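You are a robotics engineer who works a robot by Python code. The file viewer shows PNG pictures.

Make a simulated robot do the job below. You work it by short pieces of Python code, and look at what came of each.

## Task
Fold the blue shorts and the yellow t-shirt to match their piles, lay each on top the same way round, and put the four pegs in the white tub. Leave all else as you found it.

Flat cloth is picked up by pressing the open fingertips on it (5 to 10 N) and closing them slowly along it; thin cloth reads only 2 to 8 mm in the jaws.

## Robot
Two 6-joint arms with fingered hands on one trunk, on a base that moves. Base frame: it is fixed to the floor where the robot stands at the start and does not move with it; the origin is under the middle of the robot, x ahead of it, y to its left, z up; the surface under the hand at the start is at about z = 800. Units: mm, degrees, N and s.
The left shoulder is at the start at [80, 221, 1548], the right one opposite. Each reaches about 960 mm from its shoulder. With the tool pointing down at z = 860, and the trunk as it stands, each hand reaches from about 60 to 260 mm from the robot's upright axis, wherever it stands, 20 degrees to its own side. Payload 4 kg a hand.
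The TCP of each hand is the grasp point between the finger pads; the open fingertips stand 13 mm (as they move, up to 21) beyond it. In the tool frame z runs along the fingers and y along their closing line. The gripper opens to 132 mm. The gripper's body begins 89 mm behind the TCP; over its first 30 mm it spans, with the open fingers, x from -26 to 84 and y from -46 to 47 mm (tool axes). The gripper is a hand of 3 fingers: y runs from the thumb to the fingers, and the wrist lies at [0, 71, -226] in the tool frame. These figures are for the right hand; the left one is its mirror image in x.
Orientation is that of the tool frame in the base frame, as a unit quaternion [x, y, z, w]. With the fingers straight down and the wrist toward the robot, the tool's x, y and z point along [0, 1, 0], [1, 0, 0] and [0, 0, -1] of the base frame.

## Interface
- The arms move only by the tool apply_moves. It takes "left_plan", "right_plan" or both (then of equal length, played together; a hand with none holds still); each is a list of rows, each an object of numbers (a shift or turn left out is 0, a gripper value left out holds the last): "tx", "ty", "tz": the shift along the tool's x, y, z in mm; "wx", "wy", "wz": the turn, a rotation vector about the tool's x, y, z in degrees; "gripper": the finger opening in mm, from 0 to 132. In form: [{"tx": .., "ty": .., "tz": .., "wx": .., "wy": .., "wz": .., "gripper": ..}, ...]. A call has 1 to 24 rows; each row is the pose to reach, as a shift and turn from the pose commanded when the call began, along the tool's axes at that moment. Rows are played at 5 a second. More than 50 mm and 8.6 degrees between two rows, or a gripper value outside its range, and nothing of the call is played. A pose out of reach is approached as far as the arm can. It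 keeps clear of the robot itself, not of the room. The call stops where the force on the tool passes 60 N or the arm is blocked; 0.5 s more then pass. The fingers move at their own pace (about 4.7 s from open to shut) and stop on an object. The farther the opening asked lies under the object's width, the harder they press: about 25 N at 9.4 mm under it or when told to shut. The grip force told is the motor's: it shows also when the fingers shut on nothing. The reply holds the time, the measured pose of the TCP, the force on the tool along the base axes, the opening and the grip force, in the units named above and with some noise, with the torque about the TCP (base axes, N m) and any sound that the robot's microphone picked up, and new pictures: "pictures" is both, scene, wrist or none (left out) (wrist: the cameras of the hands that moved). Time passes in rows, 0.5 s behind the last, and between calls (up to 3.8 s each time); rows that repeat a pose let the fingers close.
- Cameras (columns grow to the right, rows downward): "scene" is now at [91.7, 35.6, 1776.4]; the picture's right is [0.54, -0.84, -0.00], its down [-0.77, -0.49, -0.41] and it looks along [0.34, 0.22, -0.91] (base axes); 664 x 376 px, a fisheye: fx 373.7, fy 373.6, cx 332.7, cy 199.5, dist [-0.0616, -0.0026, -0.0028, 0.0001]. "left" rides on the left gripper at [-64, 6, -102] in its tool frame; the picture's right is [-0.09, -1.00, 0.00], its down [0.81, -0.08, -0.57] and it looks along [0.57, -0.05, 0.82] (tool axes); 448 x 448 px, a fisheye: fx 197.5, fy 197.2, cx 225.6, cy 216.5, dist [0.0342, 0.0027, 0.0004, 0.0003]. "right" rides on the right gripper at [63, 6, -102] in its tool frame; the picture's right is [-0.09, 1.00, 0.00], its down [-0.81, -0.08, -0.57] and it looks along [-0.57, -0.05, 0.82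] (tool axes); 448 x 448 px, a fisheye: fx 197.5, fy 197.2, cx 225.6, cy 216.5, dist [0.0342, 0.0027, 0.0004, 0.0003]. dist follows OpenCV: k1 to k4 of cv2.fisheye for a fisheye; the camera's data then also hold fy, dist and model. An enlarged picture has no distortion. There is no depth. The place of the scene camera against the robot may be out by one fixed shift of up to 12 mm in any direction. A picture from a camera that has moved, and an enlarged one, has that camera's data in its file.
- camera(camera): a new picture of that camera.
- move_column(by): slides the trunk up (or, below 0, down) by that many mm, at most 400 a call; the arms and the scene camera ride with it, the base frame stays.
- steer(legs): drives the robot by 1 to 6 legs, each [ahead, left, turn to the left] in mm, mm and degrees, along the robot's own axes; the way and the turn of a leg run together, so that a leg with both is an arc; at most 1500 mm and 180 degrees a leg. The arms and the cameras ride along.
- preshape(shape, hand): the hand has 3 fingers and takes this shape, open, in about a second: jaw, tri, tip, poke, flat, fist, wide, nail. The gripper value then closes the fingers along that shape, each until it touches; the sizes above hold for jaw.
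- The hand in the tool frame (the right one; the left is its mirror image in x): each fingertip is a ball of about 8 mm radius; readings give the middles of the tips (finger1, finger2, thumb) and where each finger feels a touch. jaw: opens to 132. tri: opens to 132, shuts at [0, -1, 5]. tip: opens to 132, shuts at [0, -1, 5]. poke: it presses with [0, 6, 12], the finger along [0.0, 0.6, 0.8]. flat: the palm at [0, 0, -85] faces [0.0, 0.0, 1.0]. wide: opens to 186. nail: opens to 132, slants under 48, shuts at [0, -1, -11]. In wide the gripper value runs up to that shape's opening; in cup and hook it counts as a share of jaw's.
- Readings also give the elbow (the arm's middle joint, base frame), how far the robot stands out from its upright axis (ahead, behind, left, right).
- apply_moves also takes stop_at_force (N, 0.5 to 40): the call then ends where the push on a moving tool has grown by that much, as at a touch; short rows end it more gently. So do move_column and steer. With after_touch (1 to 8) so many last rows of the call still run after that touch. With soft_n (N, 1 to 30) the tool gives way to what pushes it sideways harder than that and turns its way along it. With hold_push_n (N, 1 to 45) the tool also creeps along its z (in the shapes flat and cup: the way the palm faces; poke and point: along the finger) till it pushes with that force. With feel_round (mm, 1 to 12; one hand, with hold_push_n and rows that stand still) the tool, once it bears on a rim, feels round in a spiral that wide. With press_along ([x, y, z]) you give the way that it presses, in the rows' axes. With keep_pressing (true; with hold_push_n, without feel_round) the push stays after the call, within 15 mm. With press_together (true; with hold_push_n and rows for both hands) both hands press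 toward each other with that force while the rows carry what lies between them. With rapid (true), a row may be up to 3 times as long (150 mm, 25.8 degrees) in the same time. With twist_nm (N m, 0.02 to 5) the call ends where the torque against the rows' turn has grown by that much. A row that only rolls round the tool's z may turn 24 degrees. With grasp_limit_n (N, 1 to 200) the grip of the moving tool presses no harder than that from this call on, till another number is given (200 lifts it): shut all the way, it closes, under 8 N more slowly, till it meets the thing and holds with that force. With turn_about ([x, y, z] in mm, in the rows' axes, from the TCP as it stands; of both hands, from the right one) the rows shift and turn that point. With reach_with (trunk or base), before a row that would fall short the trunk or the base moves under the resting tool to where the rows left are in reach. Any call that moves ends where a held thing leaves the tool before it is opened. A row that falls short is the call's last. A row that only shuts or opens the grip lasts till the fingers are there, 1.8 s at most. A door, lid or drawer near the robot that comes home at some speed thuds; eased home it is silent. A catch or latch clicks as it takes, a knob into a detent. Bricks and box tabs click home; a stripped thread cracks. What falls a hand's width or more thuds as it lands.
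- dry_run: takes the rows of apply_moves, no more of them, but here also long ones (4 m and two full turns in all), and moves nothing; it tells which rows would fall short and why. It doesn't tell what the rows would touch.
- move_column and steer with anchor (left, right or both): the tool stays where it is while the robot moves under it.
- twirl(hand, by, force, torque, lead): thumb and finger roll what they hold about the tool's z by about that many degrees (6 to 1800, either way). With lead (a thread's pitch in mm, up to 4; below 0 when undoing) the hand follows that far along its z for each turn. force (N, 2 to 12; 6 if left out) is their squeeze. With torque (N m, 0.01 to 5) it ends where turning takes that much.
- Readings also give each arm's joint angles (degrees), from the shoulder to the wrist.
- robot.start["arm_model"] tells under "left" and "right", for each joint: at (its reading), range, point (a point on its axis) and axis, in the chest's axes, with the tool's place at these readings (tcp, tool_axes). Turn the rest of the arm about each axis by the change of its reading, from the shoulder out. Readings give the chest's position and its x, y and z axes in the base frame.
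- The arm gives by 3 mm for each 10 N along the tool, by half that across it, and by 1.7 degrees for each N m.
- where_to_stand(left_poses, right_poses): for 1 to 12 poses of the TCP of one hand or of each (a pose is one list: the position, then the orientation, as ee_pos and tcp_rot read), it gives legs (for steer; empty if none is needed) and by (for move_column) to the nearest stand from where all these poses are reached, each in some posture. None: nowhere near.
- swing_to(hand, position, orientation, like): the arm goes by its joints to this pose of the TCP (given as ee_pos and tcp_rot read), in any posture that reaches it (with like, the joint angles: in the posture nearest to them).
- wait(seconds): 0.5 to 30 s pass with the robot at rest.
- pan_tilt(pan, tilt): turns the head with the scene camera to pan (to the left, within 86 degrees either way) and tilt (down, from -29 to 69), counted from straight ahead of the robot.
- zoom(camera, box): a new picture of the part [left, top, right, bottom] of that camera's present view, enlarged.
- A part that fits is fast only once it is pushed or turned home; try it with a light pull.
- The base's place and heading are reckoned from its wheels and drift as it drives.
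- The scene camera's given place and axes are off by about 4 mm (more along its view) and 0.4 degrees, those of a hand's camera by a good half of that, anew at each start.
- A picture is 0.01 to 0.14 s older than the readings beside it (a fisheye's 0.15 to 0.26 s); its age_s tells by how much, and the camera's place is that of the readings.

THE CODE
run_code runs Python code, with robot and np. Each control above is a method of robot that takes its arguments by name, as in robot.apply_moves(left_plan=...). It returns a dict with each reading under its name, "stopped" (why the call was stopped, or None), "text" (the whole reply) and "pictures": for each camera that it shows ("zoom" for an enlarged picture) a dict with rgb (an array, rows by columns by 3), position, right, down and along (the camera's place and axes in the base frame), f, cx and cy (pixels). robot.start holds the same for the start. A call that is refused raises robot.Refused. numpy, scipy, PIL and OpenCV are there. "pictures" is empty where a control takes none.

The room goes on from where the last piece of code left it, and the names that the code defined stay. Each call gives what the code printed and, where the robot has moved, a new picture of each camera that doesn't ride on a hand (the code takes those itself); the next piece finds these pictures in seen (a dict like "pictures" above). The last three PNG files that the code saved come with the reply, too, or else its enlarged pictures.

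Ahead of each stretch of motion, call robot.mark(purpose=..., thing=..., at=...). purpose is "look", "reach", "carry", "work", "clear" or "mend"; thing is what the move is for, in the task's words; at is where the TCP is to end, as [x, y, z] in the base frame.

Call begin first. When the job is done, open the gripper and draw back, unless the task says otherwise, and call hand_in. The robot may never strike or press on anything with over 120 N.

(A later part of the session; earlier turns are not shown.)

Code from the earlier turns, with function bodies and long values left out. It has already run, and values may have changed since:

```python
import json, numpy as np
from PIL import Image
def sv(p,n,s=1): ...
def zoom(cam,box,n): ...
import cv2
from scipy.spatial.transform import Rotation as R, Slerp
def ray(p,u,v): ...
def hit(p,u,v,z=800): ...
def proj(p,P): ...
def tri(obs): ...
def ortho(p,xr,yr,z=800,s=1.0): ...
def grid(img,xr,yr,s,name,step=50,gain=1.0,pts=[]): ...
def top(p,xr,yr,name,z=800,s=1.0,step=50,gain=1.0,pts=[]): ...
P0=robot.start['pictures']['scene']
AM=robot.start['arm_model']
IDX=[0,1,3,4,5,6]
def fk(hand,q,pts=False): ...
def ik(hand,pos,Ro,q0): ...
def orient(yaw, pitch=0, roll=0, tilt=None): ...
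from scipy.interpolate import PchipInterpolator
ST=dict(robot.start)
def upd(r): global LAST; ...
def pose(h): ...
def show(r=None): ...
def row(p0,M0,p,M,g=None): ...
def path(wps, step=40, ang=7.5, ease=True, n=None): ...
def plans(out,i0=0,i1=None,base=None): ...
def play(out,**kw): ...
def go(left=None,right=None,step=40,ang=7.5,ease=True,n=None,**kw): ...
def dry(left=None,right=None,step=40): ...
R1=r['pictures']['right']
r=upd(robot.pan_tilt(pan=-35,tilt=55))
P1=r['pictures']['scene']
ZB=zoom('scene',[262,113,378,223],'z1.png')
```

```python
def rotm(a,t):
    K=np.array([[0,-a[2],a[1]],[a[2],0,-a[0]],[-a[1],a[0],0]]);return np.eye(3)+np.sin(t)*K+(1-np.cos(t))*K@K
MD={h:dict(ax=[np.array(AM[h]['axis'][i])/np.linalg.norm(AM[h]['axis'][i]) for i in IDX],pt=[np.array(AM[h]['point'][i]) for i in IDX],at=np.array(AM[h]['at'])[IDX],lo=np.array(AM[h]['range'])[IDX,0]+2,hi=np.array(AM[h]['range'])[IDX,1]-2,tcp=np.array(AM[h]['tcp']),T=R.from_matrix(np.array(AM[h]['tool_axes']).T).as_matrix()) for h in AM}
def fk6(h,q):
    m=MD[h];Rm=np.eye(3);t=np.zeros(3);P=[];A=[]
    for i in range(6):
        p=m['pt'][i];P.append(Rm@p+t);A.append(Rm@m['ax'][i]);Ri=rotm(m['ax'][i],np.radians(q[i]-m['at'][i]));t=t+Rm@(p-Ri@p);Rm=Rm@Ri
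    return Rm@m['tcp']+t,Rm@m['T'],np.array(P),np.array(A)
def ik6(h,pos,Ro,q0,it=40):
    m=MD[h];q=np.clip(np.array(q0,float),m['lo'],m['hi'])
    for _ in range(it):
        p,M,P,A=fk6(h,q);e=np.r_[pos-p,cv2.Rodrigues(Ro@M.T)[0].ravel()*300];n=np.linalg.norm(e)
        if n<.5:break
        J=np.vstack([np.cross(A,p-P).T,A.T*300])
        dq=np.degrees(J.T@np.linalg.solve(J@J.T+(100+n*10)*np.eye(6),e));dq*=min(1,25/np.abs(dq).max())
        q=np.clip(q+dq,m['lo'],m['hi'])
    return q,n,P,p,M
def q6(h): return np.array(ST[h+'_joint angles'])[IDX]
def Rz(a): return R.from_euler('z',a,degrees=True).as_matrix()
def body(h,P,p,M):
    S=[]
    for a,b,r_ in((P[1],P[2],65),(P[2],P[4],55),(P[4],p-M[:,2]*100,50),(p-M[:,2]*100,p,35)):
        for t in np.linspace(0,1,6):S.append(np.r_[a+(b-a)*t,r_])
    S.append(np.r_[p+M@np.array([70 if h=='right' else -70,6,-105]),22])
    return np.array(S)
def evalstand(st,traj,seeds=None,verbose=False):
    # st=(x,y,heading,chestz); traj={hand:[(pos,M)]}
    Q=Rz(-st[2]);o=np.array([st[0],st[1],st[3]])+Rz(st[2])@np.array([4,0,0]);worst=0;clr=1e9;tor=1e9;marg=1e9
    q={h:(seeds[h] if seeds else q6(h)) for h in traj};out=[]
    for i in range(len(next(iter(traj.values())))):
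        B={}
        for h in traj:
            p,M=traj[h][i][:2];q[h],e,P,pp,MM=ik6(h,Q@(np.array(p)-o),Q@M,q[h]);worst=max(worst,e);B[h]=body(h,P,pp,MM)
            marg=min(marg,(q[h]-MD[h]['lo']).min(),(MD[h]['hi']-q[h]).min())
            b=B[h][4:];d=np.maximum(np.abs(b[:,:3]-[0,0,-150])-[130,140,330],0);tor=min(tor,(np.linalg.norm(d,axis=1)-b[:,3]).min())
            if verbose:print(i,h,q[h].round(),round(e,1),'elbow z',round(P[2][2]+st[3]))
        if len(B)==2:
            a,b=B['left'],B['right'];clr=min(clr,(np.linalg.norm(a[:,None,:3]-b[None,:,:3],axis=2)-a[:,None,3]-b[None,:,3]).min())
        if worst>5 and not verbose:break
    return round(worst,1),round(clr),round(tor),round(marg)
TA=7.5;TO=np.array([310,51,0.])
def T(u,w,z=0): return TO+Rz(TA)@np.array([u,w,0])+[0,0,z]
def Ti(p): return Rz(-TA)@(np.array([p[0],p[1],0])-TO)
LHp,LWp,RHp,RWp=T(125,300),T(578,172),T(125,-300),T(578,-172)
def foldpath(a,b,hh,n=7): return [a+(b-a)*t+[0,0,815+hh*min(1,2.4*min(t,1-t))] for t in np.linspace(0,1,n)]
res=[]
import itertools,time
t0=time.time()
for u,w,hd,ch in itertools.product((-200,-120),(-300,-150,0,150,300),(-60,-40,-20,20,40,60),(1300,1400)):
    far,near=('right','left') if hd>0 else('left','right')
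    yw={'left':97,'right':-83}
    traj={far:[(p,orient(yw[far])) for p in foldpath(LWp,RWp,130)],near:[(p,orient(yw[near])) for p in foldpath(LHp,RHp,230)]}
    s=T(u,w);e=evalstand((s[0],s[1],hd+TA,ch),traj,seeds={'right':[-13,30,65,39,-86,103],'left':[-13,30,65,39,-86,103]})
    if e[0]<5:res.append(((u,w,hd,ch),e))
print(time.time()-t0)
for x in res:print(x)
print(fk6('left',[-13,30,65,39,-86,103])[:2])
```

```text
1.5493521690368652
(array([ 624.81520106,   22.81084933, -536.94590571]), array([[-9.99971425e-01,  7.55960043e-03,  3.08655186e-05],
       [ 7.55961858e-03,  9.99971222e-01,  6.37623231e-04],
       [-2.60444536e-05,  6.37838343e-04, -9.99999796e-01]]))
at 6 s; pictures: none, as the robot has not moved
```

```python
SEED=[[-13,30,65,39,-86,103],[0,30,65,-39,-86,-103]]
def search(trajf,us,ws,hds,chs,yaws=((97,-83),(-83,-83),(97,97),(-83,97))):
    res=[]
    for u,w,hd,ch in itertools.product(us,ws,hds,chs):
        for yl,yr in yaws:
            traj=trajf(hd,{'left':yl,'right':yr})
            sd={'left':SEED[0] if np.sin(np.radians(yl-hd-TA))>0 else SEED[1],'right':SEED[0] if np.sin(np.radians(yr-hd-TA))<0 else SEED[1]}
            s=T(u,w);e=evalstand((s[0],s[1],hd+TA,ch),traj,seeds=sd)
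            if e[0]<5:res.append(((u,w,hd,ch,yl,yr),e))
    res.sort(key=lambda x:-min(x[1][1],x[1][2],x[1][3]*5));return res
def tf(i0,i1):
    def f(hd,yw):
        far,near=('right','left') if hd>0 else('left','right')
        return {far:[(p,orient(yw[far])) for p in foldpath(LWp,RWp,130)][i0:i1],near:[(p,orient(yw[near])) for p in foldpath(LHp,RHp,230)][i0:i1]}
    return f
for i0,i1 in((0,7),(0,4),(3,7)):
    res=search(tf(i0,i1),(-200,-120),(-450,-300,-150,0,150,300,450),(-60,-40,-20,-5,5,20,40,60),(1300,1400,1480))
    print(i0,i1,len(res))
    for x in res[:14]:print(x)
```

```text
0 7 2
((-120, 0, -40, 1480, 97, -83), (np.float64(0.5), -29, -65, 8))
((-120, 0, 40, 1480, 97, -83), (np.float64(0.5), -31, -65, 8))
0 4 64
((-120, 0, 40, 1480, 97, -83), (np.float64(0.2), 30, -55, 8))
((-120, 150, -20, 1480, 97, -83), (np.float64(3.5), 82, -55, 0))
((-120, 450, -60, 1400, 97, 97), (np.float64(0.4), 38, -55, 2))
((-120, 450, -60, 1480, 97, 97), (np.float64(0.4), 85, -55, 12))
((-200, 0, -40, 1400, 97, -83), (np.float64(0.4), -46, -65, 1))
((-200, 0, -40, 1400, -83, -83), (np.float64(0.4), -60, -65, 1))
((-200, 0, 60, 1480, 97, -83), (np.float64(0.3), -16, -65, 7))
((-200, 300, -60, 1480, 97, 97), (np.float64(0.3), 17, -65, 2))
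((-200, 300, 60, 1400, 97, 97), (np.float64(0.1), -53, -65, 4))
((-200, 300, 60, 1480, 97, -83), (np.float64(0.4), -6, -65, 4))
((-200, 300, 60, 1480, 97, 97), (np.float64(0.2), -30, -65, 4))
((-120, 0, -40, 1400, 97, -83), (np.float64(1.8), -46, -65, 0))
((-120, 0, -40, 1480, 97, -83), (np.float64(0.5), -29, -65, 11))
((-120, 0, -40, 1480, -83, -83), (np.float64(0.5), -21, -65, 3))
3 7 69
((-120, -450, 60, 1400, -83, -83), (np.float64(0.4), 38, -55, 3))
((-120, -450, 60, 1480, -83, -83), (np.float64(0.4), 85, -55, 13))
((-120, 0, -40, 1480, 97, -83), (np.float64(0.3), 31, -55, 8))
((-200, -450, -20, 1400, -83, -83), (np.float64(3.3), -55, -65, 11))
((-200, -300, -60, 1400, -83, -83), (np.float64(0.4), -53, -65, 4))
((-200, -300, -60, 1480, 97, -83), (np.float64(0.4), -3, -65, 4))
((-200, -300, -60, 1480, -83, -83), (np.float64(0.4), -29, -65, 4))
((-200, -300, 60, 1480, -83, -83), (np.float64(0.3), 17, -65, 3))
((-200, 0, -60, 1480, 97, -83), (np.float64(0.4), -14, -65, 7))
((-200, 0, 40, 1400, 97, -83), (np.float64(0.4), -48, -65, 1))
((-200, 0, 40, 1400, 97, 97), (np.float64(0.4), -59, -65, 1))
((-120, -450, -40, 1300, -83, -83), (np.float64(0.1), -57, -65, 4))
((-120, -450, -40, 1400, -83, -83), (np.float64(0.4), -27, -65, 4))
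((-120, -450, -40, 1480, 97, -83), (np.float64(0.4), 26, -65, 4))
at 6 s; pictures: none, as the robot has not moved
```

```python
APEX=T(578+172*453/128,0)
def rot_about(p,c,a): 
    p=np.array(p,float);return np.r_[(Rz(a)@(np.r_[p[:2],0]-np.r_[c[:2],0]))[:2]+c[:2],p[2:]]
out=[]
for f in(.5,.7):
  da=2*np.degrees(np.arcsin(f*300/np.hypot(300,Ti(APEX)[0]-125)))
  for u,w,hd,ch in itertools.product((-250,-180,-120),(0,100,200,300),(-10,0,10,20,30),(1300,1370,1440)):
    for yl,yr in((97,-83),(-83,-83),(97,97),(-83,97)):
        sd={'left':SEED[0] if yl>0 else SEED[1],'right':SEED[0] if yr<0 else SEED[1]}
        s=T(u,w)
        a={'left':[(T(125,300,815),orient(yl)),(T(110,300*f,960),orient(yl-da/2))],'right':[(T(578,172,815),orient(yr)),(T(570,172*f,905),orient(yr-da/2))]}
        e1=evalstand((s[0],s[1],hd+TA,ch),a,seeds=sd)
        if e1[0]>5:continue
        s2=rot_about(s,APEX,da)
        b={'left':[(T(110,-300*f,960),orient(yl+da/2)),(T(125,-300,825),orient(yl))],'right':[(T(570,-172*f,905),orient(yr+da/2)),(T(578,-172,825),orient(yr))]}
        e2=evalstand((s2[0],s2[1],hd+TA+da,ch),b,seeds=sd)
        if e2[0]>5:continue
        out.append((min(e1[1],e2[1],e1[2],e2[2],5*e1[3],5*e2[3]),f,u,w,hd,ch,yl,yr,e1[1:],e2[1:],Ti(s2)[:2].round().tolist()))
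out.sort(key=lambda x:-x[0])
for x in out[:25]:print(x)
```

```text
(-34, 0.7, -120, 100, 20, 1440, 97, -83, (158, -5, 4), (135, -34, 5), [-63.0, -396.0])
(-50, 0.7, -180, 100, 30, 1440, 97, -83, (141, -26, 1), (120, -50, 1), [-118.0, -418.0])
(-51, 0.7, -180, 200, 20, 1370, 97, -83, (87, -34, 2), (62, -51, 2), [-156.0, -325.0])
(-52, 0.7, -120, 100, 30, 1440, 97, -83, (140, -29, 2), (115, -52, 2), [-63.0, -396.0])
(-53, 0.7, -180, 200, 30, 1440, 97, -83, (82, -39, 10), (64, -53, 11), [-156.0, -325.0])
(-53, 0.7, -120, 200, 20, 1370, 97, -83, (88, -37, 4), (46, -53, 5), [-100.0, -303.0])
(-54, 0.7, -120, 200, 20, 1440, 97, -83, (94, -49, 15), (72, -54, 15), [-100.0, -303.0])
(-54, 0.7, -120, 200, 20, 1440, 97, 97, (72, -49, 2), (71, -54, 2), [-100.0, -303.0])
(-55, 0.5, -180, 100, 20, 1370, 97, -83, (105, -30, 0), (47, -55, 1), [-156.0, -272.0])
(-55, 0.5, -180, 100, 30, 1440, 97, -83, (102, -41, 9), (51, -55, 9), [-156.0, -272.0])
(-55, 0.5, -120, 100, 10, 1370, 97, -83, (120, -20, 1), (53, -55, 1), [-99.0, -256.0])
(-55, 0.5, -120, 100, 20, 1370, 97, -83, (109, -37, 2), (36, -55, 3), [-99.0, -256.0])
(-55, 0.5, -120, 100, 20, 1440, 97, -83, (116, -26, 13), (56, -55, 14), [-99.0, -256.0])
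(-55, 0.5, -120, 100, 30, 1370, 97, -83, (93, -32, 1), (18, -55, 1), [-99.0, -256.0])
(-55, 0.5, -120, 100, 30, 1440, 97, -83, (97, -41, 10), (36, -55, 11), [-99.0, -256.0])
(-55, 0.5, -120, 100, 30, 1440, 97, 97, (71, -41, 0), (52, -55, 0), [-99.0, -256.0])
(-55, 0.5, -120, 200, 0, 1370, 97, -83, (72, -41, 5), (19, -55, 5), [-126.0, -159.0])
(-55, 0.5, -120, 200, 10, 1370, 97, -83, (61, -44, 10), (0, -55, 10), [-126.0, -159.0])
(-55, 0.5, -120, 200, 10, 1440, 97, -83, (75, -55, 18), (35, -55, 18), [-126.0, -159.0])
(-55, 0.7, -120, 200, 10, 1370, 97, -83, (101, -34, 4), (68, -55, 5), [-100.0, -303.0])
(-55, 0.7, -120, 200, 10, 1440, 97, -83, (113, -24, 13), (92, -55, 13), [-100.0, -303.0])
(-55, 0.7, -120, 200, 30, 1370, 97, -83, (71, -54, 2), (25, -55, 3), [-100.0, -303.0])
(-55, 0.7, -120, 200, 30, 1440, 97, -83, (73, -41, 12), (50, -55, 12), [-100.0, -303.0])
(-55, 0.7, -120, 200, 30, 1440, 97, 97, (50, -41, 0), (48, -55, 0), [-100.0, -303.0])
(-55, 0.7, -120, 300, 0, 1300, 97, -83, (42, -48, 2), (11, -55, 2), [-137.0, -210.0])
at 6 s; pictures: none, as the robot has not moved
```

```python
def lean(M,hdg,a):
    # fingers lean by a degrees toward the heading hdg
    ax=np.array([np.sin(np.radians(hdg)),-np.cos(np.radians(hdg)),0]);return R.from_rotvec(ax*np.radians(a)).as_matrix()@M
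out=[];t0=time.time()
for f in(.6,.8):
  da=2*np.degrees(np.arcsin(f*300/np.hypot(300,Ti(APEX)[0]-125)))
  for u,w,hd,ch,ln in itertools.product((-300,-250,-200,-150),(-100,0,100,200,300),(-10,5,20,35,50),(1300,1370,1440),(0,15,25)):
    for yl,yr in((97,-83),(97,-110)):
        sd={'left':SEED[0],'right':SEED[0]}
        s=T(u,w);Mr=lambda d:Rz(d)@lean(orient(yr),yr+90,ln)
        a={'left':[(T(125,300,815),orient(yl)),(T(110,300*f,960),orient(yl-da/2))],'right':[(T(578,172,815),Mr(0)),(T(570,172*f,905),Mr(-da/2))]}
        e1=evalstand((s[0],s[1],hd+TA,ch),a,seeds=sd)
        if e1[0]>5:continue
        s2=rot_about(s,APEX,da)
        b={'left':[(T(110,-300*f,960),orient(yl+da/2)),(T(125,-300,825),orient(yl))],'right':[(T(570,-172*f,905),Mr(da/2)),(T(578,-172,825),Mr(0))]}
        e2=evalstand((s2[0],s2[1],hd+TA+da,ch),b,seeds=sd)
        if e2[0]>5:continue
        out.append((min(e1[1],e2[1],e1[2],e2[2],10*e1[3],10*e2[3]),f,u,w,hd,ch,ln,yl,yr,e1[1:],e2[1:],Ti(s2)[:2].round().tolist()))
out.sort(key=lambda x:-x[0])
for ln in(0,15,25):
    for x in [o for o in out if o[6]==ln][:8]:print(x)
print(time.time()-t0)
```

```text
(-31, 0.8, -150, 200, 20, 1370, 0, 97, -83, (108, -27, 0), (86, -31, 0), [-108.0, -387.0])
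(-31, 0.8, -150, 200, 20, 1370, 0, 97, -110, (97, -27, 0), (72, -31, 0), [-108.0, -387.0])
(-32, 0.8, -150, 200, 5, 1370, 0, 97, -83, (127, -15, 2), (122, -32, 2), [-108.0, -387.0])
(-32, 0.8, -150, 200, 5, 1370, 0, 97, -110, (113, -15, 2), (102, -32, 2), [-108.0, -387.0])
(-33, 0.8, -150, 200, 20, 1440, 0, 97, -83, (118, -30, 9), (116, -33, 9), [-108.0, -387.0])
(-33, 0.8, -150, 200, 20, 1440, 0, 97, -110, (103, -30, 9), (100, -33, 9), [-108.0, -387.0])
(-36, 0.6, -150, 100, 5, 1370, 0, 97, -110, (128, 1, 0), (81, -36, 0), [-111.0, -336.0])
(-44, 0.6, -150, 100, 20, 1440, 0, 97, -110, (123, -24, 7), (80, -44, 8), [-111.0, -336.0])
(-15, 0.8, -200, 200, 5, 1370, 15, 97, -83, (105, -5, 0), (102, -15, 0), [-154.0, -408.0])
(-15, 0.8, -200, 200, 5, 1370, 15, 97, -110, (86, -5, 0), (85, -15, 0), [-154.0, -408.0])
(-24, 0.8, -300, 100, 50, 1440, 15, 97, -110, (85, -13, 2), (85, -24, 2), [-202.0, -541.0])
(-31, 0.8, -150, 200, 5, 1440, 15, 97, -83, (118, -10, 12), (118, -31, 12), [-108.0, -387.0])
(-31, 0.8, -150, 200, 5, 1440, 15, 97, -110, (101, -10, 12), (101, -31, 12), [-108.0, -387.0])
(-31, 0.8, -150, 200, 20, 1370, 15, 97, -83, (94, -27, 0), (63, -31, 0), [-108.0, -387.0])
(-31, 0.8, -150, 200, 20, 1370, 15, 97, -110, (80, -27, 0), (51, -31, 0), [-108.0, -387.0])
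(-32, 0.8, -150, 200, 5, 1370, 15, 97, -83, (108, -15, 2), (90, -32, 2), [-108.0, -387.0])
(-5, 0.8, -150, 100, 5, 1440, 25, 97, -83, (163, 1, 0), (158, -5, 0), [-66.0, -477.0])
(-15, 0.8, -200, 200, 5, 1370, 25, 97, -83, (96, -5, 0), (86, -15, 0), [-154.0, -408.0])
(-15, 0.8, -200, 200, 5, 1370, 25, 97, -110, (74, -5, 0), (70, -15, 0), [-154.0, -408.0])
(-17, 0.8, -200, 300, -10, 1370, 25, 97, -110, (32, -10, 8), (32, -17, 8), [-196.0, -317.0])
(-24, 0.8, -300, 100, 50, 1440, 25, 97, -83, (90, -13, 2), (90, -24, 2), [-202.0, -541.0])
(-24, 0.8, -300, 100, 50, 1440, 25, 97, -110, (71, -13, 2), (71, -24, 2), [-202.0, -541.0])
(-31, 0.8, -150, 200, 5, 1440, 25, 97, -83, (109, -10, 12), (109, -31, 12), [-108.0, -387.0])
(-31, 0.8, -150, 200, 5, 1440, 25, 97, -110, (91, -10, 12), (90, -31, 12), [-108.0, -387.0])
35.56268525123596
at 6 s; pictures: none, as the robot has not moved
```

```python
for p,yaw in(([330,150,815-1400],90),([330,150,815-1400],-90),([400,200,815-1400],90),([330,0,815-1400],90),([330,150,815-1450],135)):
    q,e,P,pp,MM=ik6('left',np.array(p,float),orient(yaw),SEED[0] if yaw>0 else SEED[1]);print(p,yaw,q.round(),round(e,1));print(P.round().tolist())
q,e,P,pp,MM=ik6('right',np.array([720,0,815-1400.]),orient(-90),SEED[0]);print(q.round(),e,P.round().tolist())
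print(R.from_matrix(MD['left']['T']).as_quat())
```

```text
[330, 150, -585] 90 [  0. -20. 117.  40. -96.  95.] 0.1
[[74.0, 220.0, 104.0], [74.0, 220.0, 0.0], [-14.0, 220.0, -366.0], [99.0, 220.0, -389.0], [330.0, 221.0, -359.0], [330.0, 176.0, -413.0]]
[330, 150, -585] -90 [ -29.  -14.  112.  -38. -113.  -73.] 13.0
[[74.0, 220.0, 104.0], [74.0, 220.0, 1.0], [29.0, 246.0, -373.0], [129.0, 191.0, -394.0], [330.0, 79.0, -359.0], [332.0, 124.0, -413.0]]
[400, 200, -585] 90 [   9.   -8.  107.   41. -103.   89.] 0.0
[[74.0, 220.0, 104.0], [74.0, 220.0, 0.0], [60.0, 218.0, -376.0], [173.0, 235.0, -396.0], [400.0, 271.0, -359.0], [400.0, 226.0, -413.0]]
[330, 0, -585] 90 [-30. -13. 112.  35. -78. 119.] 0.0
[[74.0, 220.0, 104.0], [74.0, 220.0, 1.0], [34.0, 245.0, -373.0], [132.0, 187.0, -394.0], [330.0, 71.0, -359.0], [330.0, 26.0, -413.0]]
[330, 150, -635] 135 [ -6. -27. 113.  29. -57. 131.] 0.2
[[74.0, 220.0, 104.0], [74.0, 220.0, 1.0], [-58.0, 234.0, -352.0], [49.0, 223.0, -396.0], [280.0, 200.0, -409.0], [312.0, 168.0, -463.0]]
[-13.  47.  29.  40. -69.  91.] 32.78345114737297 [[74.0, -221.0, 104.0], [74.0, -221.0, 0.0], [407.0, -143.0, -158.0], [486.0, -125.0, -241.0], [689.0, -77.0, -344.0], [690.0, -33.0, -399.0]]
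[0.68478096 0.68448943 0.17695784 0.17673477]
at 6 s; pictures: none, as the robot has not moved
```

```python
def dry1(left=None,right=None,pr=True):
    kw={}
    for h,w in(('left',left),('right',right)):
        if w is not None:
            p0,M0=pose(h);kw[h+'_plan']=[row(p0,M0,np.array(x[0],float),x[1],x[2] if len(x)>2 else None) for x in w]
    r=robot.dry_run(**kw)
    if pr:print(' | '.join(l for l in r['text'].split('\n') if 'fingertips' not in l)[:700])
    return r
for p in([330,100],[330,0],[280,50],[250,100],[220,150],[250,0],[330,-80]):
    print(p,end=' ')
    dry1(left=[([560,260,1000],orient(90)),([400,200,963],orient(90)),(p+[963],orient(80))],right=[([660,-150,1010],orient(-90))]*3)
```

```text
[330, 100] every row is in reach
[330, 0] every row is in reach
[280, 50] every row is in reach
[250, 100] every row is in reach
[220, 150] every row is in reach
[250, 0] every row is in reach
[330, -80] every row is in reach
at 6 s; pictures: scene
```

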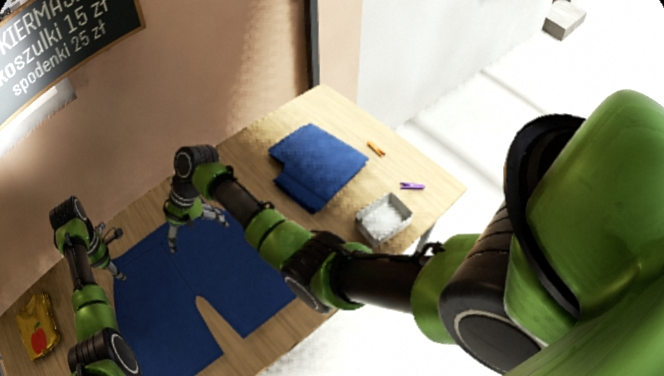

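```python
for p in([200,0,963],[150,0,963],[100,0,963],[50,0,963],[200,-80,963],[250,0,1100],[200,0,1100],[150,0,1100],[250,0,1200],[200,0,1200]):
    print(p,end=' ')
    dry1(left=[([560,260,1000],orient(90)),([400,200,963],orient(90)),(p,orient(80))],right=[([660,-150,1010],orient(-90))]*3)
```

```text
[200, 0, 963] every row is in reach
[150, 0, 963] every row is in reach
[100, 0, 963] every row is in reach
[50, 0, 963] left hand would fall short: row 3 (row 3: joint 6 at its end (1 is at the shoulder); short by 9.0 mm and 0.0 degrees; no clear posture reaches the last pose from here; it does with the base 0.0 mm ahead and 100.0 to the left; it does with the tool turned by [-15.0, 3.0, 0.0] degrees about the base axes; with reach_with the robot looks for a place from which the rows are in reach)
[200, -80, 963] every row is in reach
[250, 0, 1100] every row is in reach
[200, 0, 1100] every row is in reach
[150, 0, 1100] every row is in reach
[250, 0, 1200] left hand would fall short: row 3 (row 3: joint 3, 5 at its end (1 is at the shoulder); short by 38.0 mm and 1.0 degrees; no clear posture reaches the last pose from here; it does with the base 141.0 mm ahead and 141.0 to the left; it does with the tool turned by [-9.0, 12.0, 0.0] degrees about the base axes; with reach_with the robot looks for a place from which the rows are in reach)
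[200, 0, 1200] left hand would fall short: row 3 (row 3: joint 3 at its end (1 is at the shoulder); short by 103.0 mm and 3.0 degrees; no clear posture reaches the last pose from here; it does with the base 0.0 mm ahead and 100.0 to the left; it does with the tool turned by [-17.0, 25.0, 0.0] degrees about the base axes; with reach_with the robot looks for a place from which the rows are in reach)
at 6 s; pictures: scene
```

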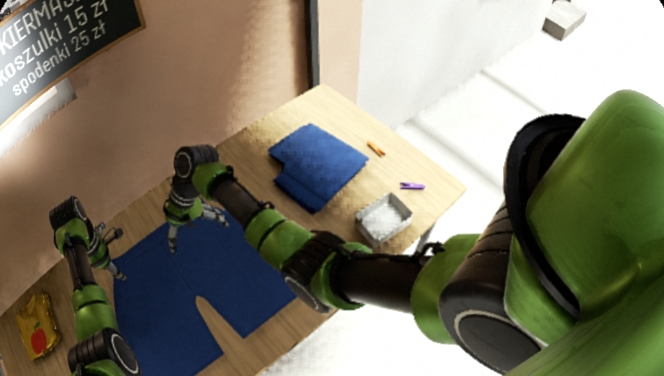

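```python
def evalstand(st,traj,seeds=None,verbose=False):
    Q=Rz(-st[2]);o=np.array([st[0],st[1],st[3]])+Rz(st[2])@np.array([4,0,0]);worst=0;clr=1e9;tor=1e9;marg=1e9
    q={h:(seeds[h] if seeds else q6(h)) for h in traj}
    for i in range(len(next(iter(traj.values())))):
        B={}
        for h in traj:
            p,M=traj[h][i][:2];q[h],e,P,pp,MM=ik6(h,Q@(np.array(p)-o),Q@M,q[h]);worst=max(worst,e);B[h]=body(h,P,pp,MM)
            marg=min(marg,(q[h]-MD[h]['lo']).min(),(MD[h]['hi']-q[h]).min(),q[h][2]-12)
            b=B[h][3:];d=np.maximum(np.abs(b[:,:3]-[-50,0,0])-[130,110,230],0);tor=min(tor,(np.linalg.norm(d,axis=1)-b[:,3]).min())
            if verbose:print(i,h,q[h].round(),round(e,1),'elbow z',round(P[2][2]+st[3]))
        if len(B)==2:
            a,b=B['left'],B['right'];clr=min(clr,(np.linalg.norm(a[:,None,:3]-b[None,:,:3],axis=2)-a[:,None,3]-b[None,:,3]).min())
        if worst>5 and not verbose:break
    return round(float(worst),1),round(clr),round(tor),round(marg)
out=[];t0=time.time()
for f in(0,.3,.5,.7):
  da=2*np.degrees(np.arcsin(f*300/np.hypot(300,Ti(APEX)[0]-125)))
  for u,w,hd,ch in itertools.product((-150,-100,-50),(-100,0,100,200),(0,15,30,45),(1330,1380,1430,1480)):
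    for yl,yr,ln in((97,-83,0),(97,-110,0),(120,-110,0)):
        sd={'left':SEED[0],'right':SEED[0]}
        s=T(u,w);Mr=lambda d:Rz(d)@lean(orient(yr),yr+90,ln)
        a={'left':[(T(125,300,815),orient(yl)),(T(110,300*f,815+min(230,350*(1-f))),orient(yl-da/2))],'right':[(T(578,172,815),Mr(0)),(T(570,172*f,815+min(130,200*(1-f))),Mr(-da/2))]}
        e1=evalstand((s[0],s[1],hd+TA,ch),a,seeds=sd)
        if e1[0]>5:continue
        s2=rot_about(s,APEX,da)
        b={'left':[(T(110,-300*f,815+min(230,350*(1-f))),orient(yl+da/2)),(T(125,-300,825),orient(yl))],'right':[(T(570,-172*f,815+min(130,200*(1-f))),Mr(da/2)),(T(578,-172,825),Mr(0))]}
        e2=evalstand((s2[0],s2[1],hd+TA+da,ch),b,seeds=sd)
        if e2[0]>5:continue
        out.append((min(e1[1],e2[1],e1[2],e2[2],10*e1[3],10*e2[3]),f,u,w,hd,ch,ln,yl,yr,e1[1:],e2[1:],Ti(s2)[:2].round().tolist()))
out.sort(key=lambda x:-x[0])
for f in(0,.3,.5,.7):
    for x in [o for o in out if o[1]==f][:8]:print(x)
print(time.time()-t0)
```

```text
(-6, 0, -50, -100, 45, 1480, 0, 120, -110, (97, 20, 5), (6, -6, 5), [-50.0, -100.0])
(-10, 0, -50, -100, 45, 1430, 0, 120, -110, (94, 15, 0), (-10, -3, 0), [-50.0, -100.0])
(-15, 0, -50, -100, 45, 1480, 0, 97, -83, (104, 36, 1), (12, -15, 2), [-50.0, -100.0])
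(-18, 0, -50, -100, 45, 1480, 0, 97, -110, (97, 36, 1), (-18, -15, 2), [-50.0, -100.0])
(-22, 0, -100, -100, 45, 1430, 0, 120, -110, (79, 36, 5), (-11, -22, 5), [-100.0, -100.0])
(-27, 0, -100, -100, 45, 1480, 0, 120, -110, (84, 46, 12), (12, -27, 11), [-100.0, -100.0])
(-35, 0, -100, 100, 0, 1380, 0, 97, -110, (-1, 3, 2), (-15, -35, 2), [-100.0, 100.0])
(-36, 0, -100, -100, 45, 1480, 0, 97, -83, (93, 40, 1), (22, -36, 1), [-100.0, -100.0])
(34, 0.3, -100, 0, 30, 1480, 0, 120, -110, (109, 36, 5), (34, 34, 5), [-83.0, -209.0])
(26, 0.3, -50, 0, 30, 1480, 0, 97, -83, (130, 27, 3), (35, 26, 3), [-34.0, -201.0])
(25, 0.3, -100, 0, 30, 1480, 0, 97, -83, (120, 46, 3), (43, 25, 3), [-83.0, -209.0])
(20, 0.3, -100, -100, 45, 1480, 0, 120, -110, (151, 46, 2), (62, 49, 2), [-67.0, -308.0])
(18, 0.3, -150, 0, 30, 1430, 0, 120, -110, (97, 36, 5), (18, 19, 6), [-132.0, -217.0])
(17, 0.3, -100, 0, 30, 1480, 0, 97, -110, (109, 46, 3), (17, 25, 3), [-83.0, -209.0])
(13, 0.3, -50, 0, 30, 1480, 0, 97, -110, (123, 27, 3), (13, 26, 3), [-34.0, -201.0])
(10, 0.3, -50, -100, 45, 1480, 0, 120, -110, (169, 46, 1), (66, 53, 2), [-17.0, -300.0])
(51, 0.5, -100, 100, 15, 1480, 0, 97, -110, (112, 52, 11), (61, 51, 11), [-79.0, -250.0])
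(49, 0.5, -150, 100, 15, 1430, 0, 120, -110, (101, 50, 7), (60, 49, 7), [-128.0, -264.0])
(49, 0.5, -50, 0, 45, 1480, 0, 120, -110, (139, 52, 12), (79, 49, 12), [-4.0, -333.0])
(47, 0.5, -150, 0, 30, 1430, 0, 120, -110, (142, 47, 7), (89, 52, 7), [-101.0, -360.0])
(47, 0.5, -100, 0, 45, 1430, 0, 120, -110, (128, 47, 5), (52, 51, 5), [-52.0, -347.0])
(46, 0.5, -100, 0, 30, 1430, 0, 120, -110, (154, 46, 5), (87, 55, 5), [-52.0, -347.0])
(46, 0.5, -100, 0, 30, 1480, 0, 120, -110, (157, 46, 11), (112, 66, 11), [-52.0, -347.0])
(46, 0.5, -100, 0, 45, 1480, 0, 120, -110, (127, 46, 12), (75, 60, 13), [-52.0, -347.0])
(70, 0.7, -50, 200, 15, 1480, 0, 97, -83, (125, 70, 20), (86, 70, 20), [-35.0, -277.0])
(69, 0.7, -100, 200, 15, 1480, 0, 120, -110, (117, 73, 22), (90, 69, 22), [-82.0, -295.0])
(66, 0.7, -100, 100, 30, 1430, 0, 120, -110, (137, 66, 15), (103, 66, 15), [-44.0, -388.0])
(66, 0.7, -100, 100, 30, 1480, 0, 120, -110, (152, 66, 23), (127, 74, 23), [-44.0, -388.0])
(65, 0.7, -50, 100, 30, 1480, 0, 97, -83, (165, 68, 17), (127, 65, 17), [2.0, -369.0])
(65, 0.7, -50, 200, 15, 1480, 0, 97, -110, (111, 67, 20), (71, 65, 20), [-35.0, -277.0])
(64, 0.7, -50, 200, 0, 1480, 0, 97, -83, (153, 64, 16), (114, 64, 16), [-35.0, -277.0])
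(64, 0.7, -50, 200, 0, 1480, 0, 97, -110, (134, 64, 16), (96, 64, 16), [-35.0, -277.0])
23.514121055603027
at 6 s; pictures: none, as the robot has not moved
```

```python
robot.mark(purpose='reach',thing='blue shorts',at=[275,120,1030])
r=go(left=[([560,260,1030],orient(60,12),70),([275,120,1030],orient(82),44)],right=[([645,-80,1022],orient(-94),70),([650,-135,1030],orient(-98),44)],step=45,pictures='wrist');show()
print(ST['left_fingertips'],ST['right_fingertips'])
L2=r['pictures']['left'];R2=r['pictures']['right'];sv(L2,'l.png',2);sv(R2,'r.png',2)
```

```text
left [ 663.6  254.2 1024.4] yaw 30 z [ 0.32  0.14 -0.94] F [0.2, 0.0, 0.1] w 70.0 g 0.2 q [4, 30, 0, 69, 11, -116, 29]
right [ 641.3  -52.3 1017.1] yaw -93 z [ 0. -0. -1.] F [-0.1, 0.7, 0.4] w 70.0 g 0.1 q [-10, 30, 0, 67, 39, -87, 104]
t 8.3 base [1.6, 0.8, 0.2] chest 1548.3 stopped: None
   left hand out of reach, approached as far as the arm can row 6 (row 6: joint 5 at its end (1 is at the shoulder); short by 10.0 mm and 3.0 degrees)
   left joints allow a turn about the tool's z of [0.0, -140.0]
   right joints allow a turn about the tool's z of [60.0, -90.0]
[[-11.6, 42.2, 6.3], [11.9, 42.4, 5.5], [0.3, -44.2, 4.7]] [[11.9, 43.2, 4.9], [-12.2, 42.9, 5.2], [0.2, -44.0, 3.9]]
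at 8 s; pictures: scene, l.png, r.png
```

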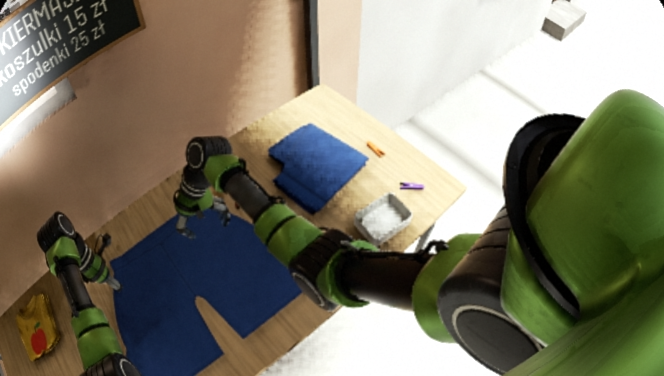

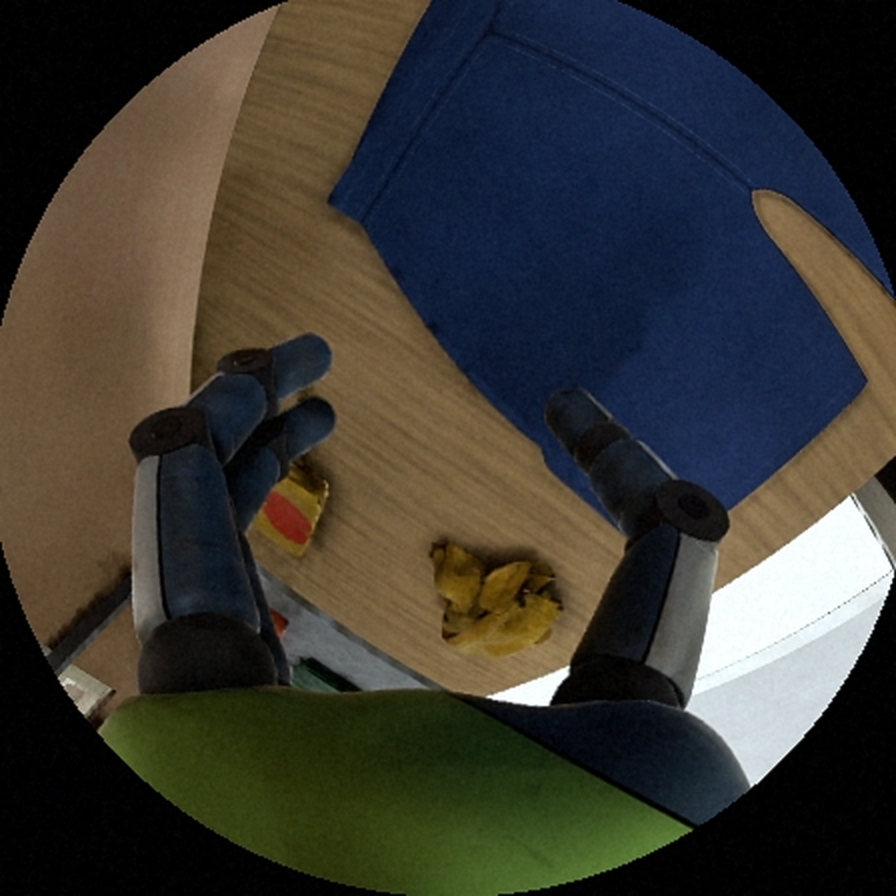

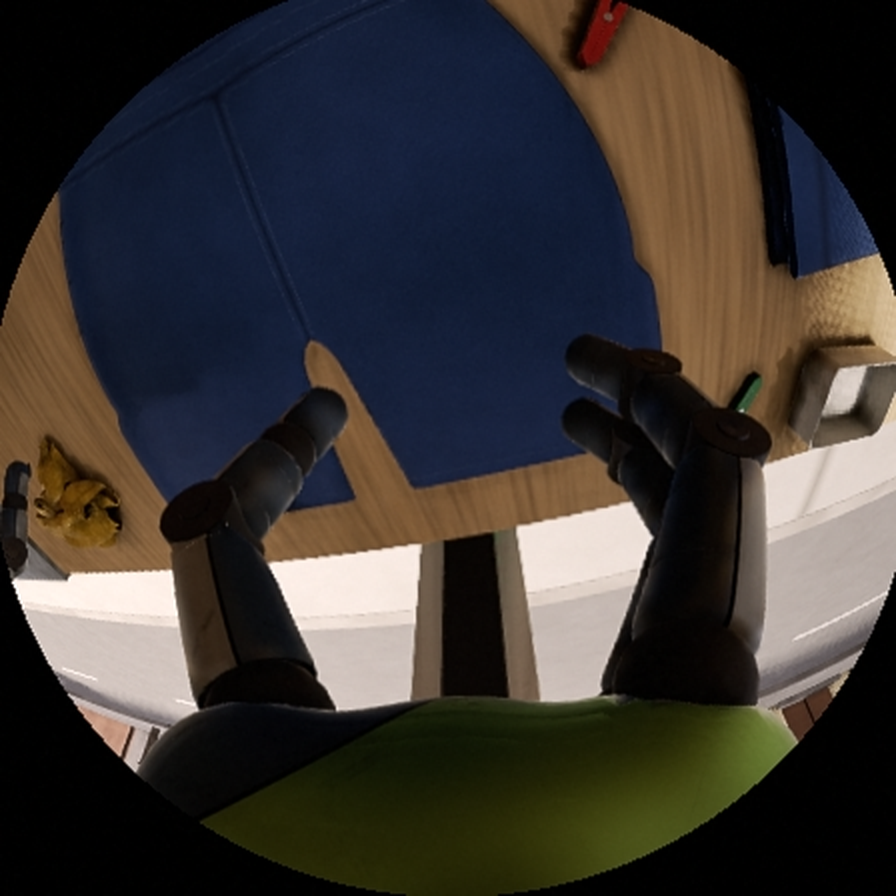

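```python
def check(out):
    N=len(next(iter(out.values())))
    o=out
    if N>24:
        ii=np.linspace(0,N-1,24).round().astype(int);o={h:[out[h][i] for i in ii] for h in out}
    r=robot.dry_run(**plans(o))
    ok='fall short' not in r['text']
    return ok,' | '.join(l for l in r['text'].split('\n') if 'fingertips' not in l)[:900]
def go(left=None,right=None,step=40,ang=7.5,ease=True,n=None,force=False,test=False,**kw):
    w={}
    if left is not None:w['left']=left
    if right is not None:w['right']=right
    out=path(w,step,ang,ease,n);ok,t=check(out)
    if test:print(len(next(iter(out.values()))),'rows',t);return ok
    if not ok and not force: raise Exception('not played: '+t)
    return play(out,**kw)
A=[([560,250,1025],lean(orient(70),0,22),60),([400,190,1025],lean(orient(82),0,10),44),([275,120,1030],orient(82),44)]
B=[([645,-80,1022],orient(-94),60),([648,-110,1026],orient(-96),44),([650,-135,1030],orient(-98),44)]
r=go(left=A,right=B,step=45,pictures='wrist');show()
L3=r['pictures']['left'];R3=r['pictures']['right'];sv(L3,'l.png',2)
```

```text
left [ 274.   119.3 1030.9] yaw 82 z [ 0. -0. -1.] F [0.2, 0.0, 0.3] w 44.2 g 0.1 q [-9, -27, 0, 133, 41, -102, 101]
right [ 650.4 -135.1 1030.1] yaw -98 z [-0. -0. -1.] F [-0.5, -0.1, 1.2] w 42.6 g 0.1 q [-2, 29, 0, 70, 39, -91, 103]
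t 12.4 base [1.6, 0.8, 0.2] chest 1548.4 stopped: None
   left joints allow a turn about the tool's z of [20.0, -60.0]
   right joints allow a turn about the tool's z of [60.0, -50.0]
at 12 s; pictures: scene, l.png
```

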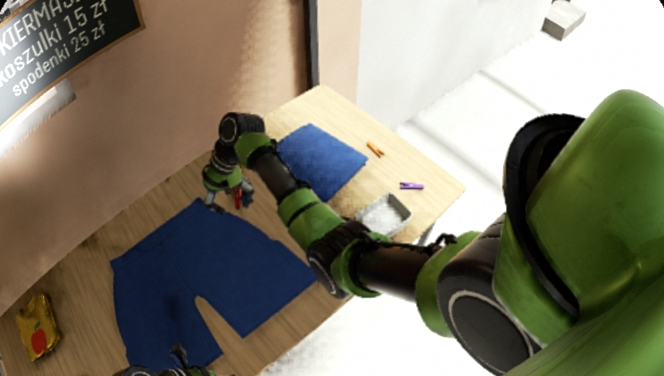

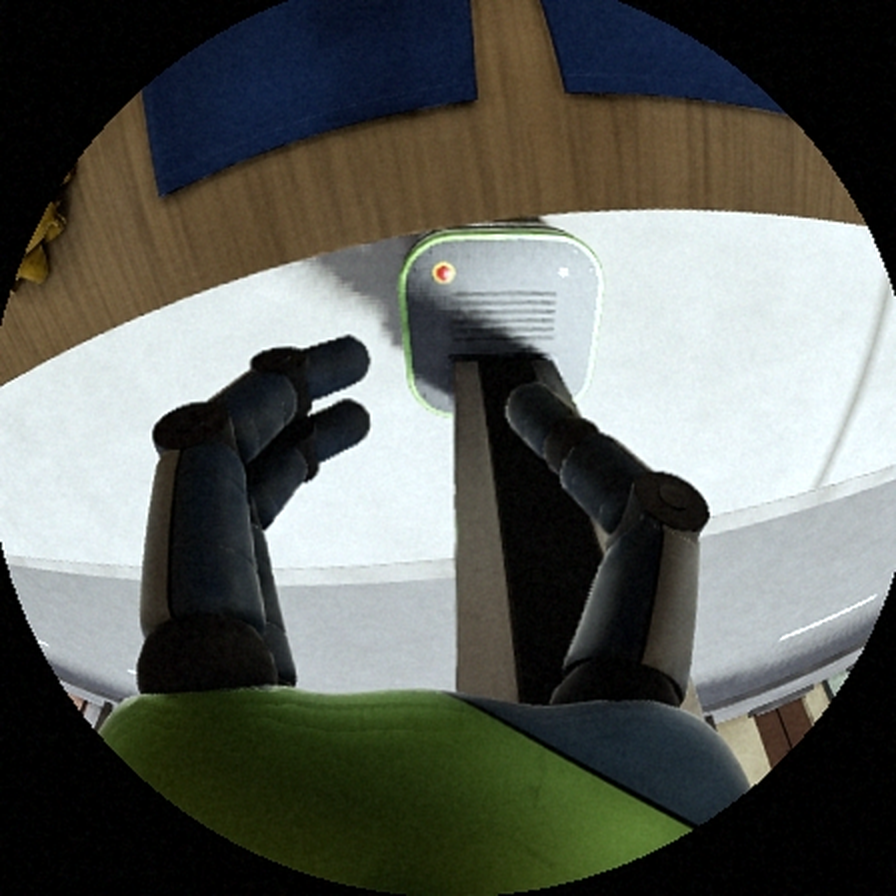

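```python
X,e=tri([(P0,639/2,657/2),(L3,443/2,272/2)]);print(X,e)
for uv in((455,360),(545,358),(410,270),(600,270),(500,228)):print(hit(L3,uv[0]/2,uv[1]/2,X[2]).round())
P2=seen['scene']
top(P2,(280,1050),(-420,520),'t.png',z=802,s=1.3,gain=1.5)
top(L2,(280,1050),(-100,840),'t2.png',z=802,s=1.3,gain=1.5)
```

```text
[155.34458085 142.16072083 251.12620166] [0.1, 0.1]
[-63. 124. 251.]
[-63. -99. 251.]
[164. 215. 251.]
[ 161. -216.  251.]
[251.  16. 251.]
at 12 s; pictures: t.png, t2.png
```

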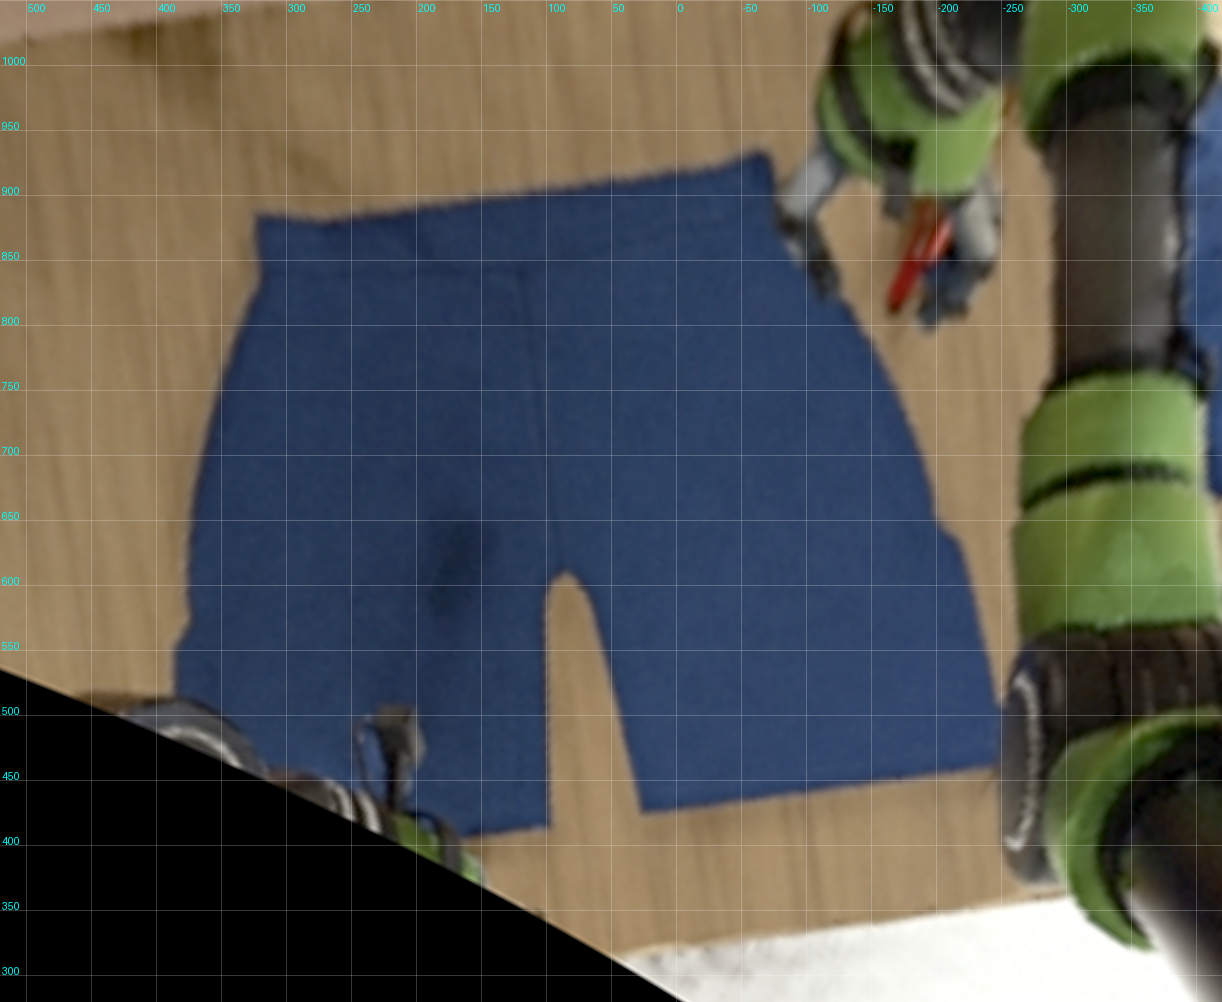

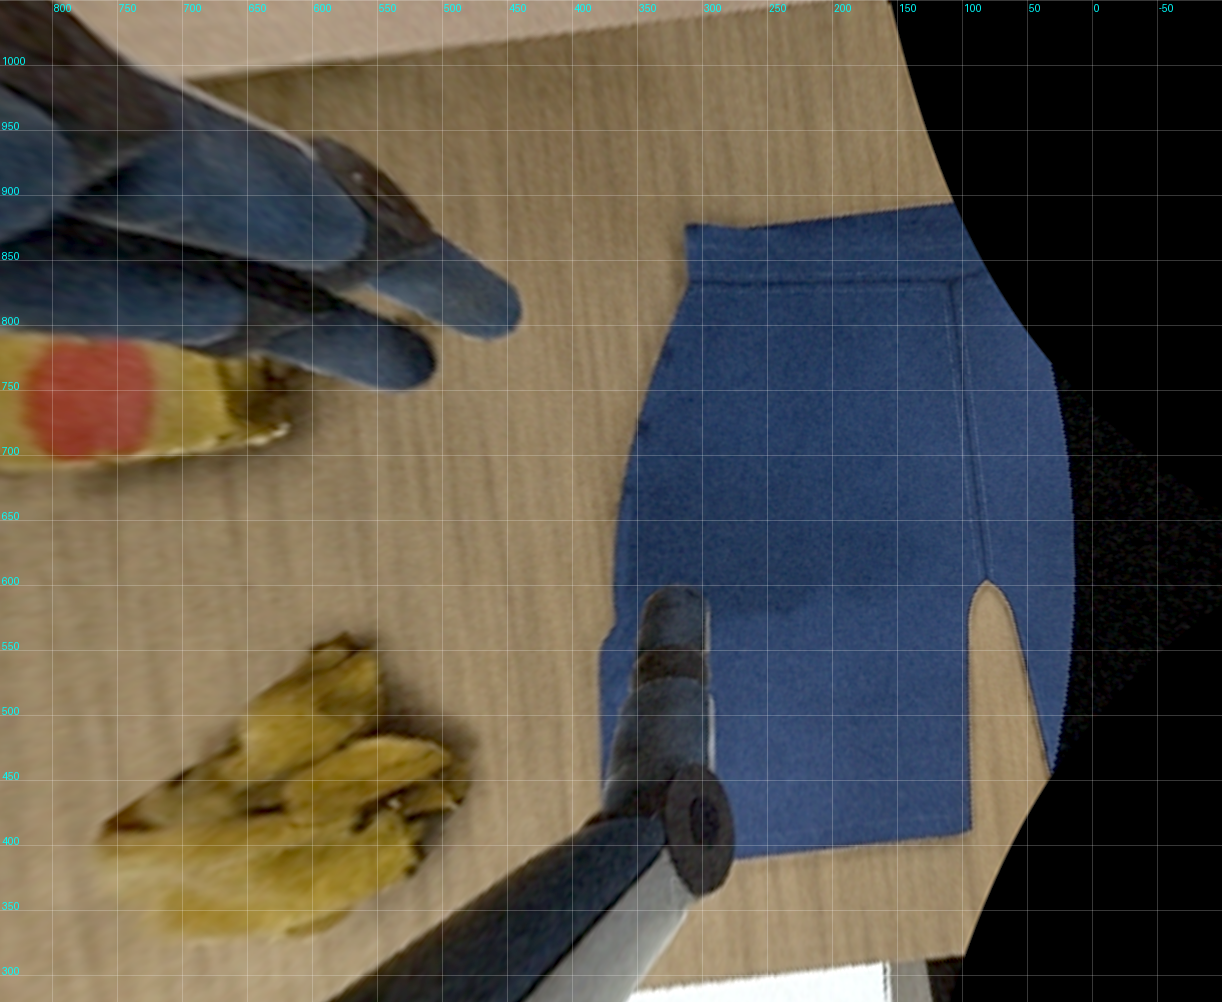

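```python
def leg(x,y,hd):
    bx,by,bh=ST['robot x, y, heading'];d=Rz(-bh)[:2,:2]@np.array([x-bx,y-by]);th=np.radians(hd-bh)
    if abs(th)>1e-3:
        V=np.array([[np.sin(th),-(1-np.cos(th))],[1-np.cos(th),np.sin(th)]])/th;d=np.linalg.solve(V,d)
    return [float(d[0]),float(d[1]),float(hd-bh)]
def drive(x,y,hd,**kw):
    lg=leg(x,y,hd);print('leg',np.round(lg,1));r=upd(robot.steer(legs=[lg],**kw));return r
s=T(-95,130);print(s)
robot.mark(purpose='reach',thing='blue shorts',at=[400,350,940])
r=drive(s[0],s[1],22.5);show()
r=upd(robot.move_column(by=-90));show()
r=upd(robot.pan_tilt(pan=-15,tilt=64));P3=r['pictures']['scene']
L4=robot.camera(camera='left')['pictures']['left'];R4=robot.camera(camera='right')['pictures']['right']
top(L4,(250,600),(130,520),'t.png',z=802,s=2,gain=1.5)
top(R4,(650,1000),(50,440),'t2.png',z=802,s=2,gain=1.5)
```

```text
[198.84433318 167.48784372   0.        ]
leg [227.6 125.4  22.3]
left [ 409.8  379.3 1031.2] yaw 104 z [ 0.  0. -1.] F [0.3, 0.4, 0.2] w 44.2 g 0.0 q [-9, -27, 0, 133, 41, -102, 101]
right [ 853.5  283.2 1030.4] yaw -76 z [ 0. -0. -1.] F [0.1, -0.7, 0.6] w 42.6 g 0.1 q [-2, 29, 0, 70, 39, -91, 103]
t 15.2 base [204.3, 167.0, 21.9] chest 1548.4 stopped: None
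left [409.6 379.7 941.4] yaw 104 z [ 0.  0. -1.] F [0.5, 0.2, 0.4] w 44.2 g 0.0 q [-9, -27, 0, 134, 41, -102, 102]
right [853.6 284.3 940.4] yaw -76 z [ 0. -0. -1.] F [-0.6, 0.3, 1.3] w 42.6 g 0.2 q [-2, 29, 0, 70, 39, -91, 103]
t 17.0 base [204.3, 167.0, 21.9] chest 1458.1 stopped: None
at 18 s; pictures: scene, t.png, t2.png
```

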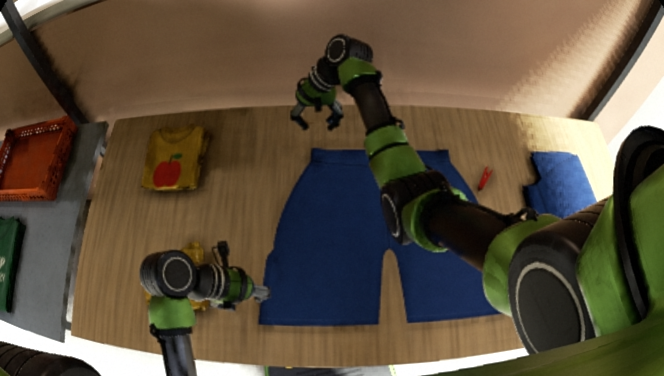

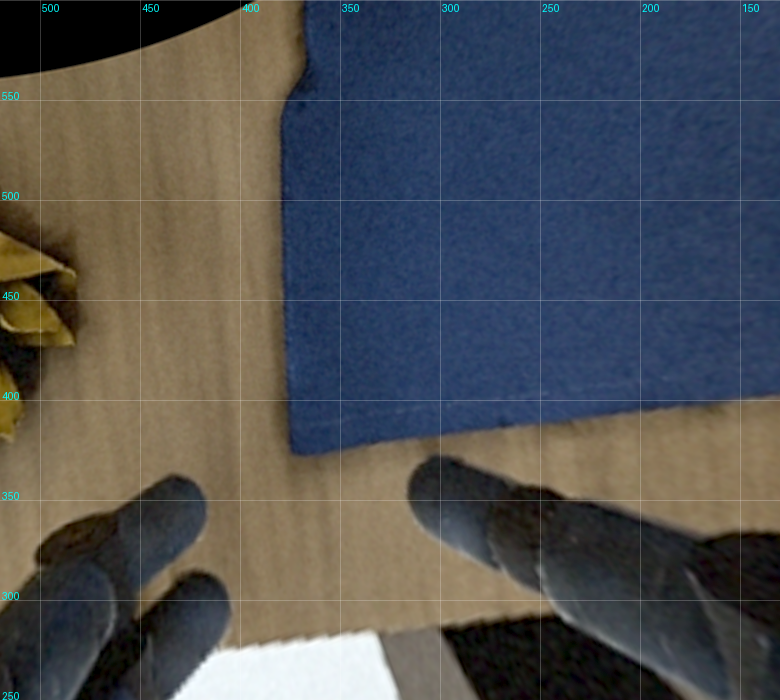

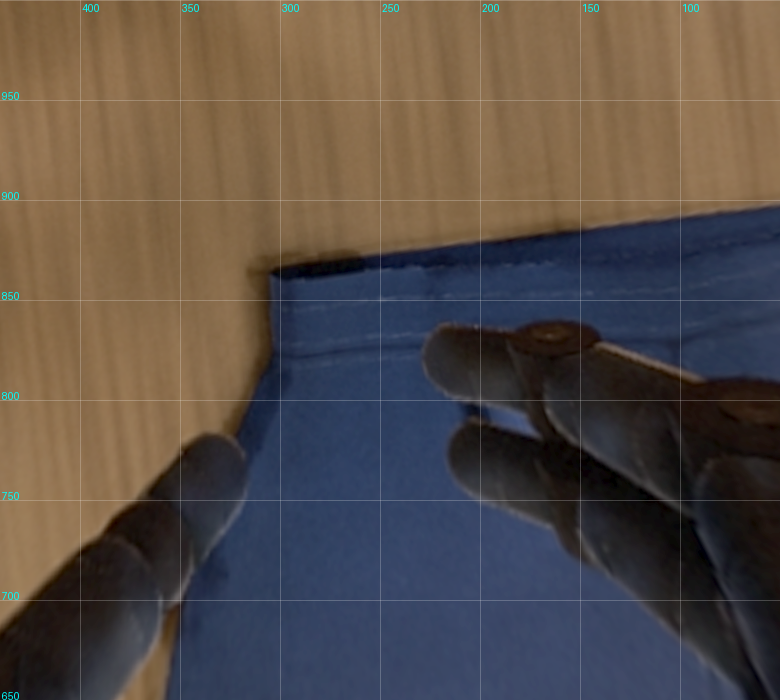

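```python
def zat(cam,P,half,n,gain=1.0):
    p=robot.camera(camera=cam)['pictures'][cam];u,v=proj(p,P);H,W=p['rgb'].shape[:2]
    u=min(max(u,half),W-half);v=min(max(v,half),H-half)
    z=robot.zoom(camera=cam,box=[float(u-half),float(v-half),float(u+half),float(v+half)])['pictures']['zoom']
    img=z['rgb']
    if gain!=1: img=(255*(img/255.)**(1/gain)).astype(np.uint8)
    im=Image.fromarray(img)
    if im.width<600: im=im.resize((im.width*3//2,im.height*3//2),Image.LANCZOS)
    im.save(n);return z
Z1=zat('right',[855,270,802],50,'z1.png',1.6)
Z2=zat('left',[385,350,802],50,'z2.png',1.6)
ZY=zat('scene',[810,745,825],48,'z3.png',1.3)
```

```text
at 18 s; pictures: z1.png, z2.png, z3.png
```

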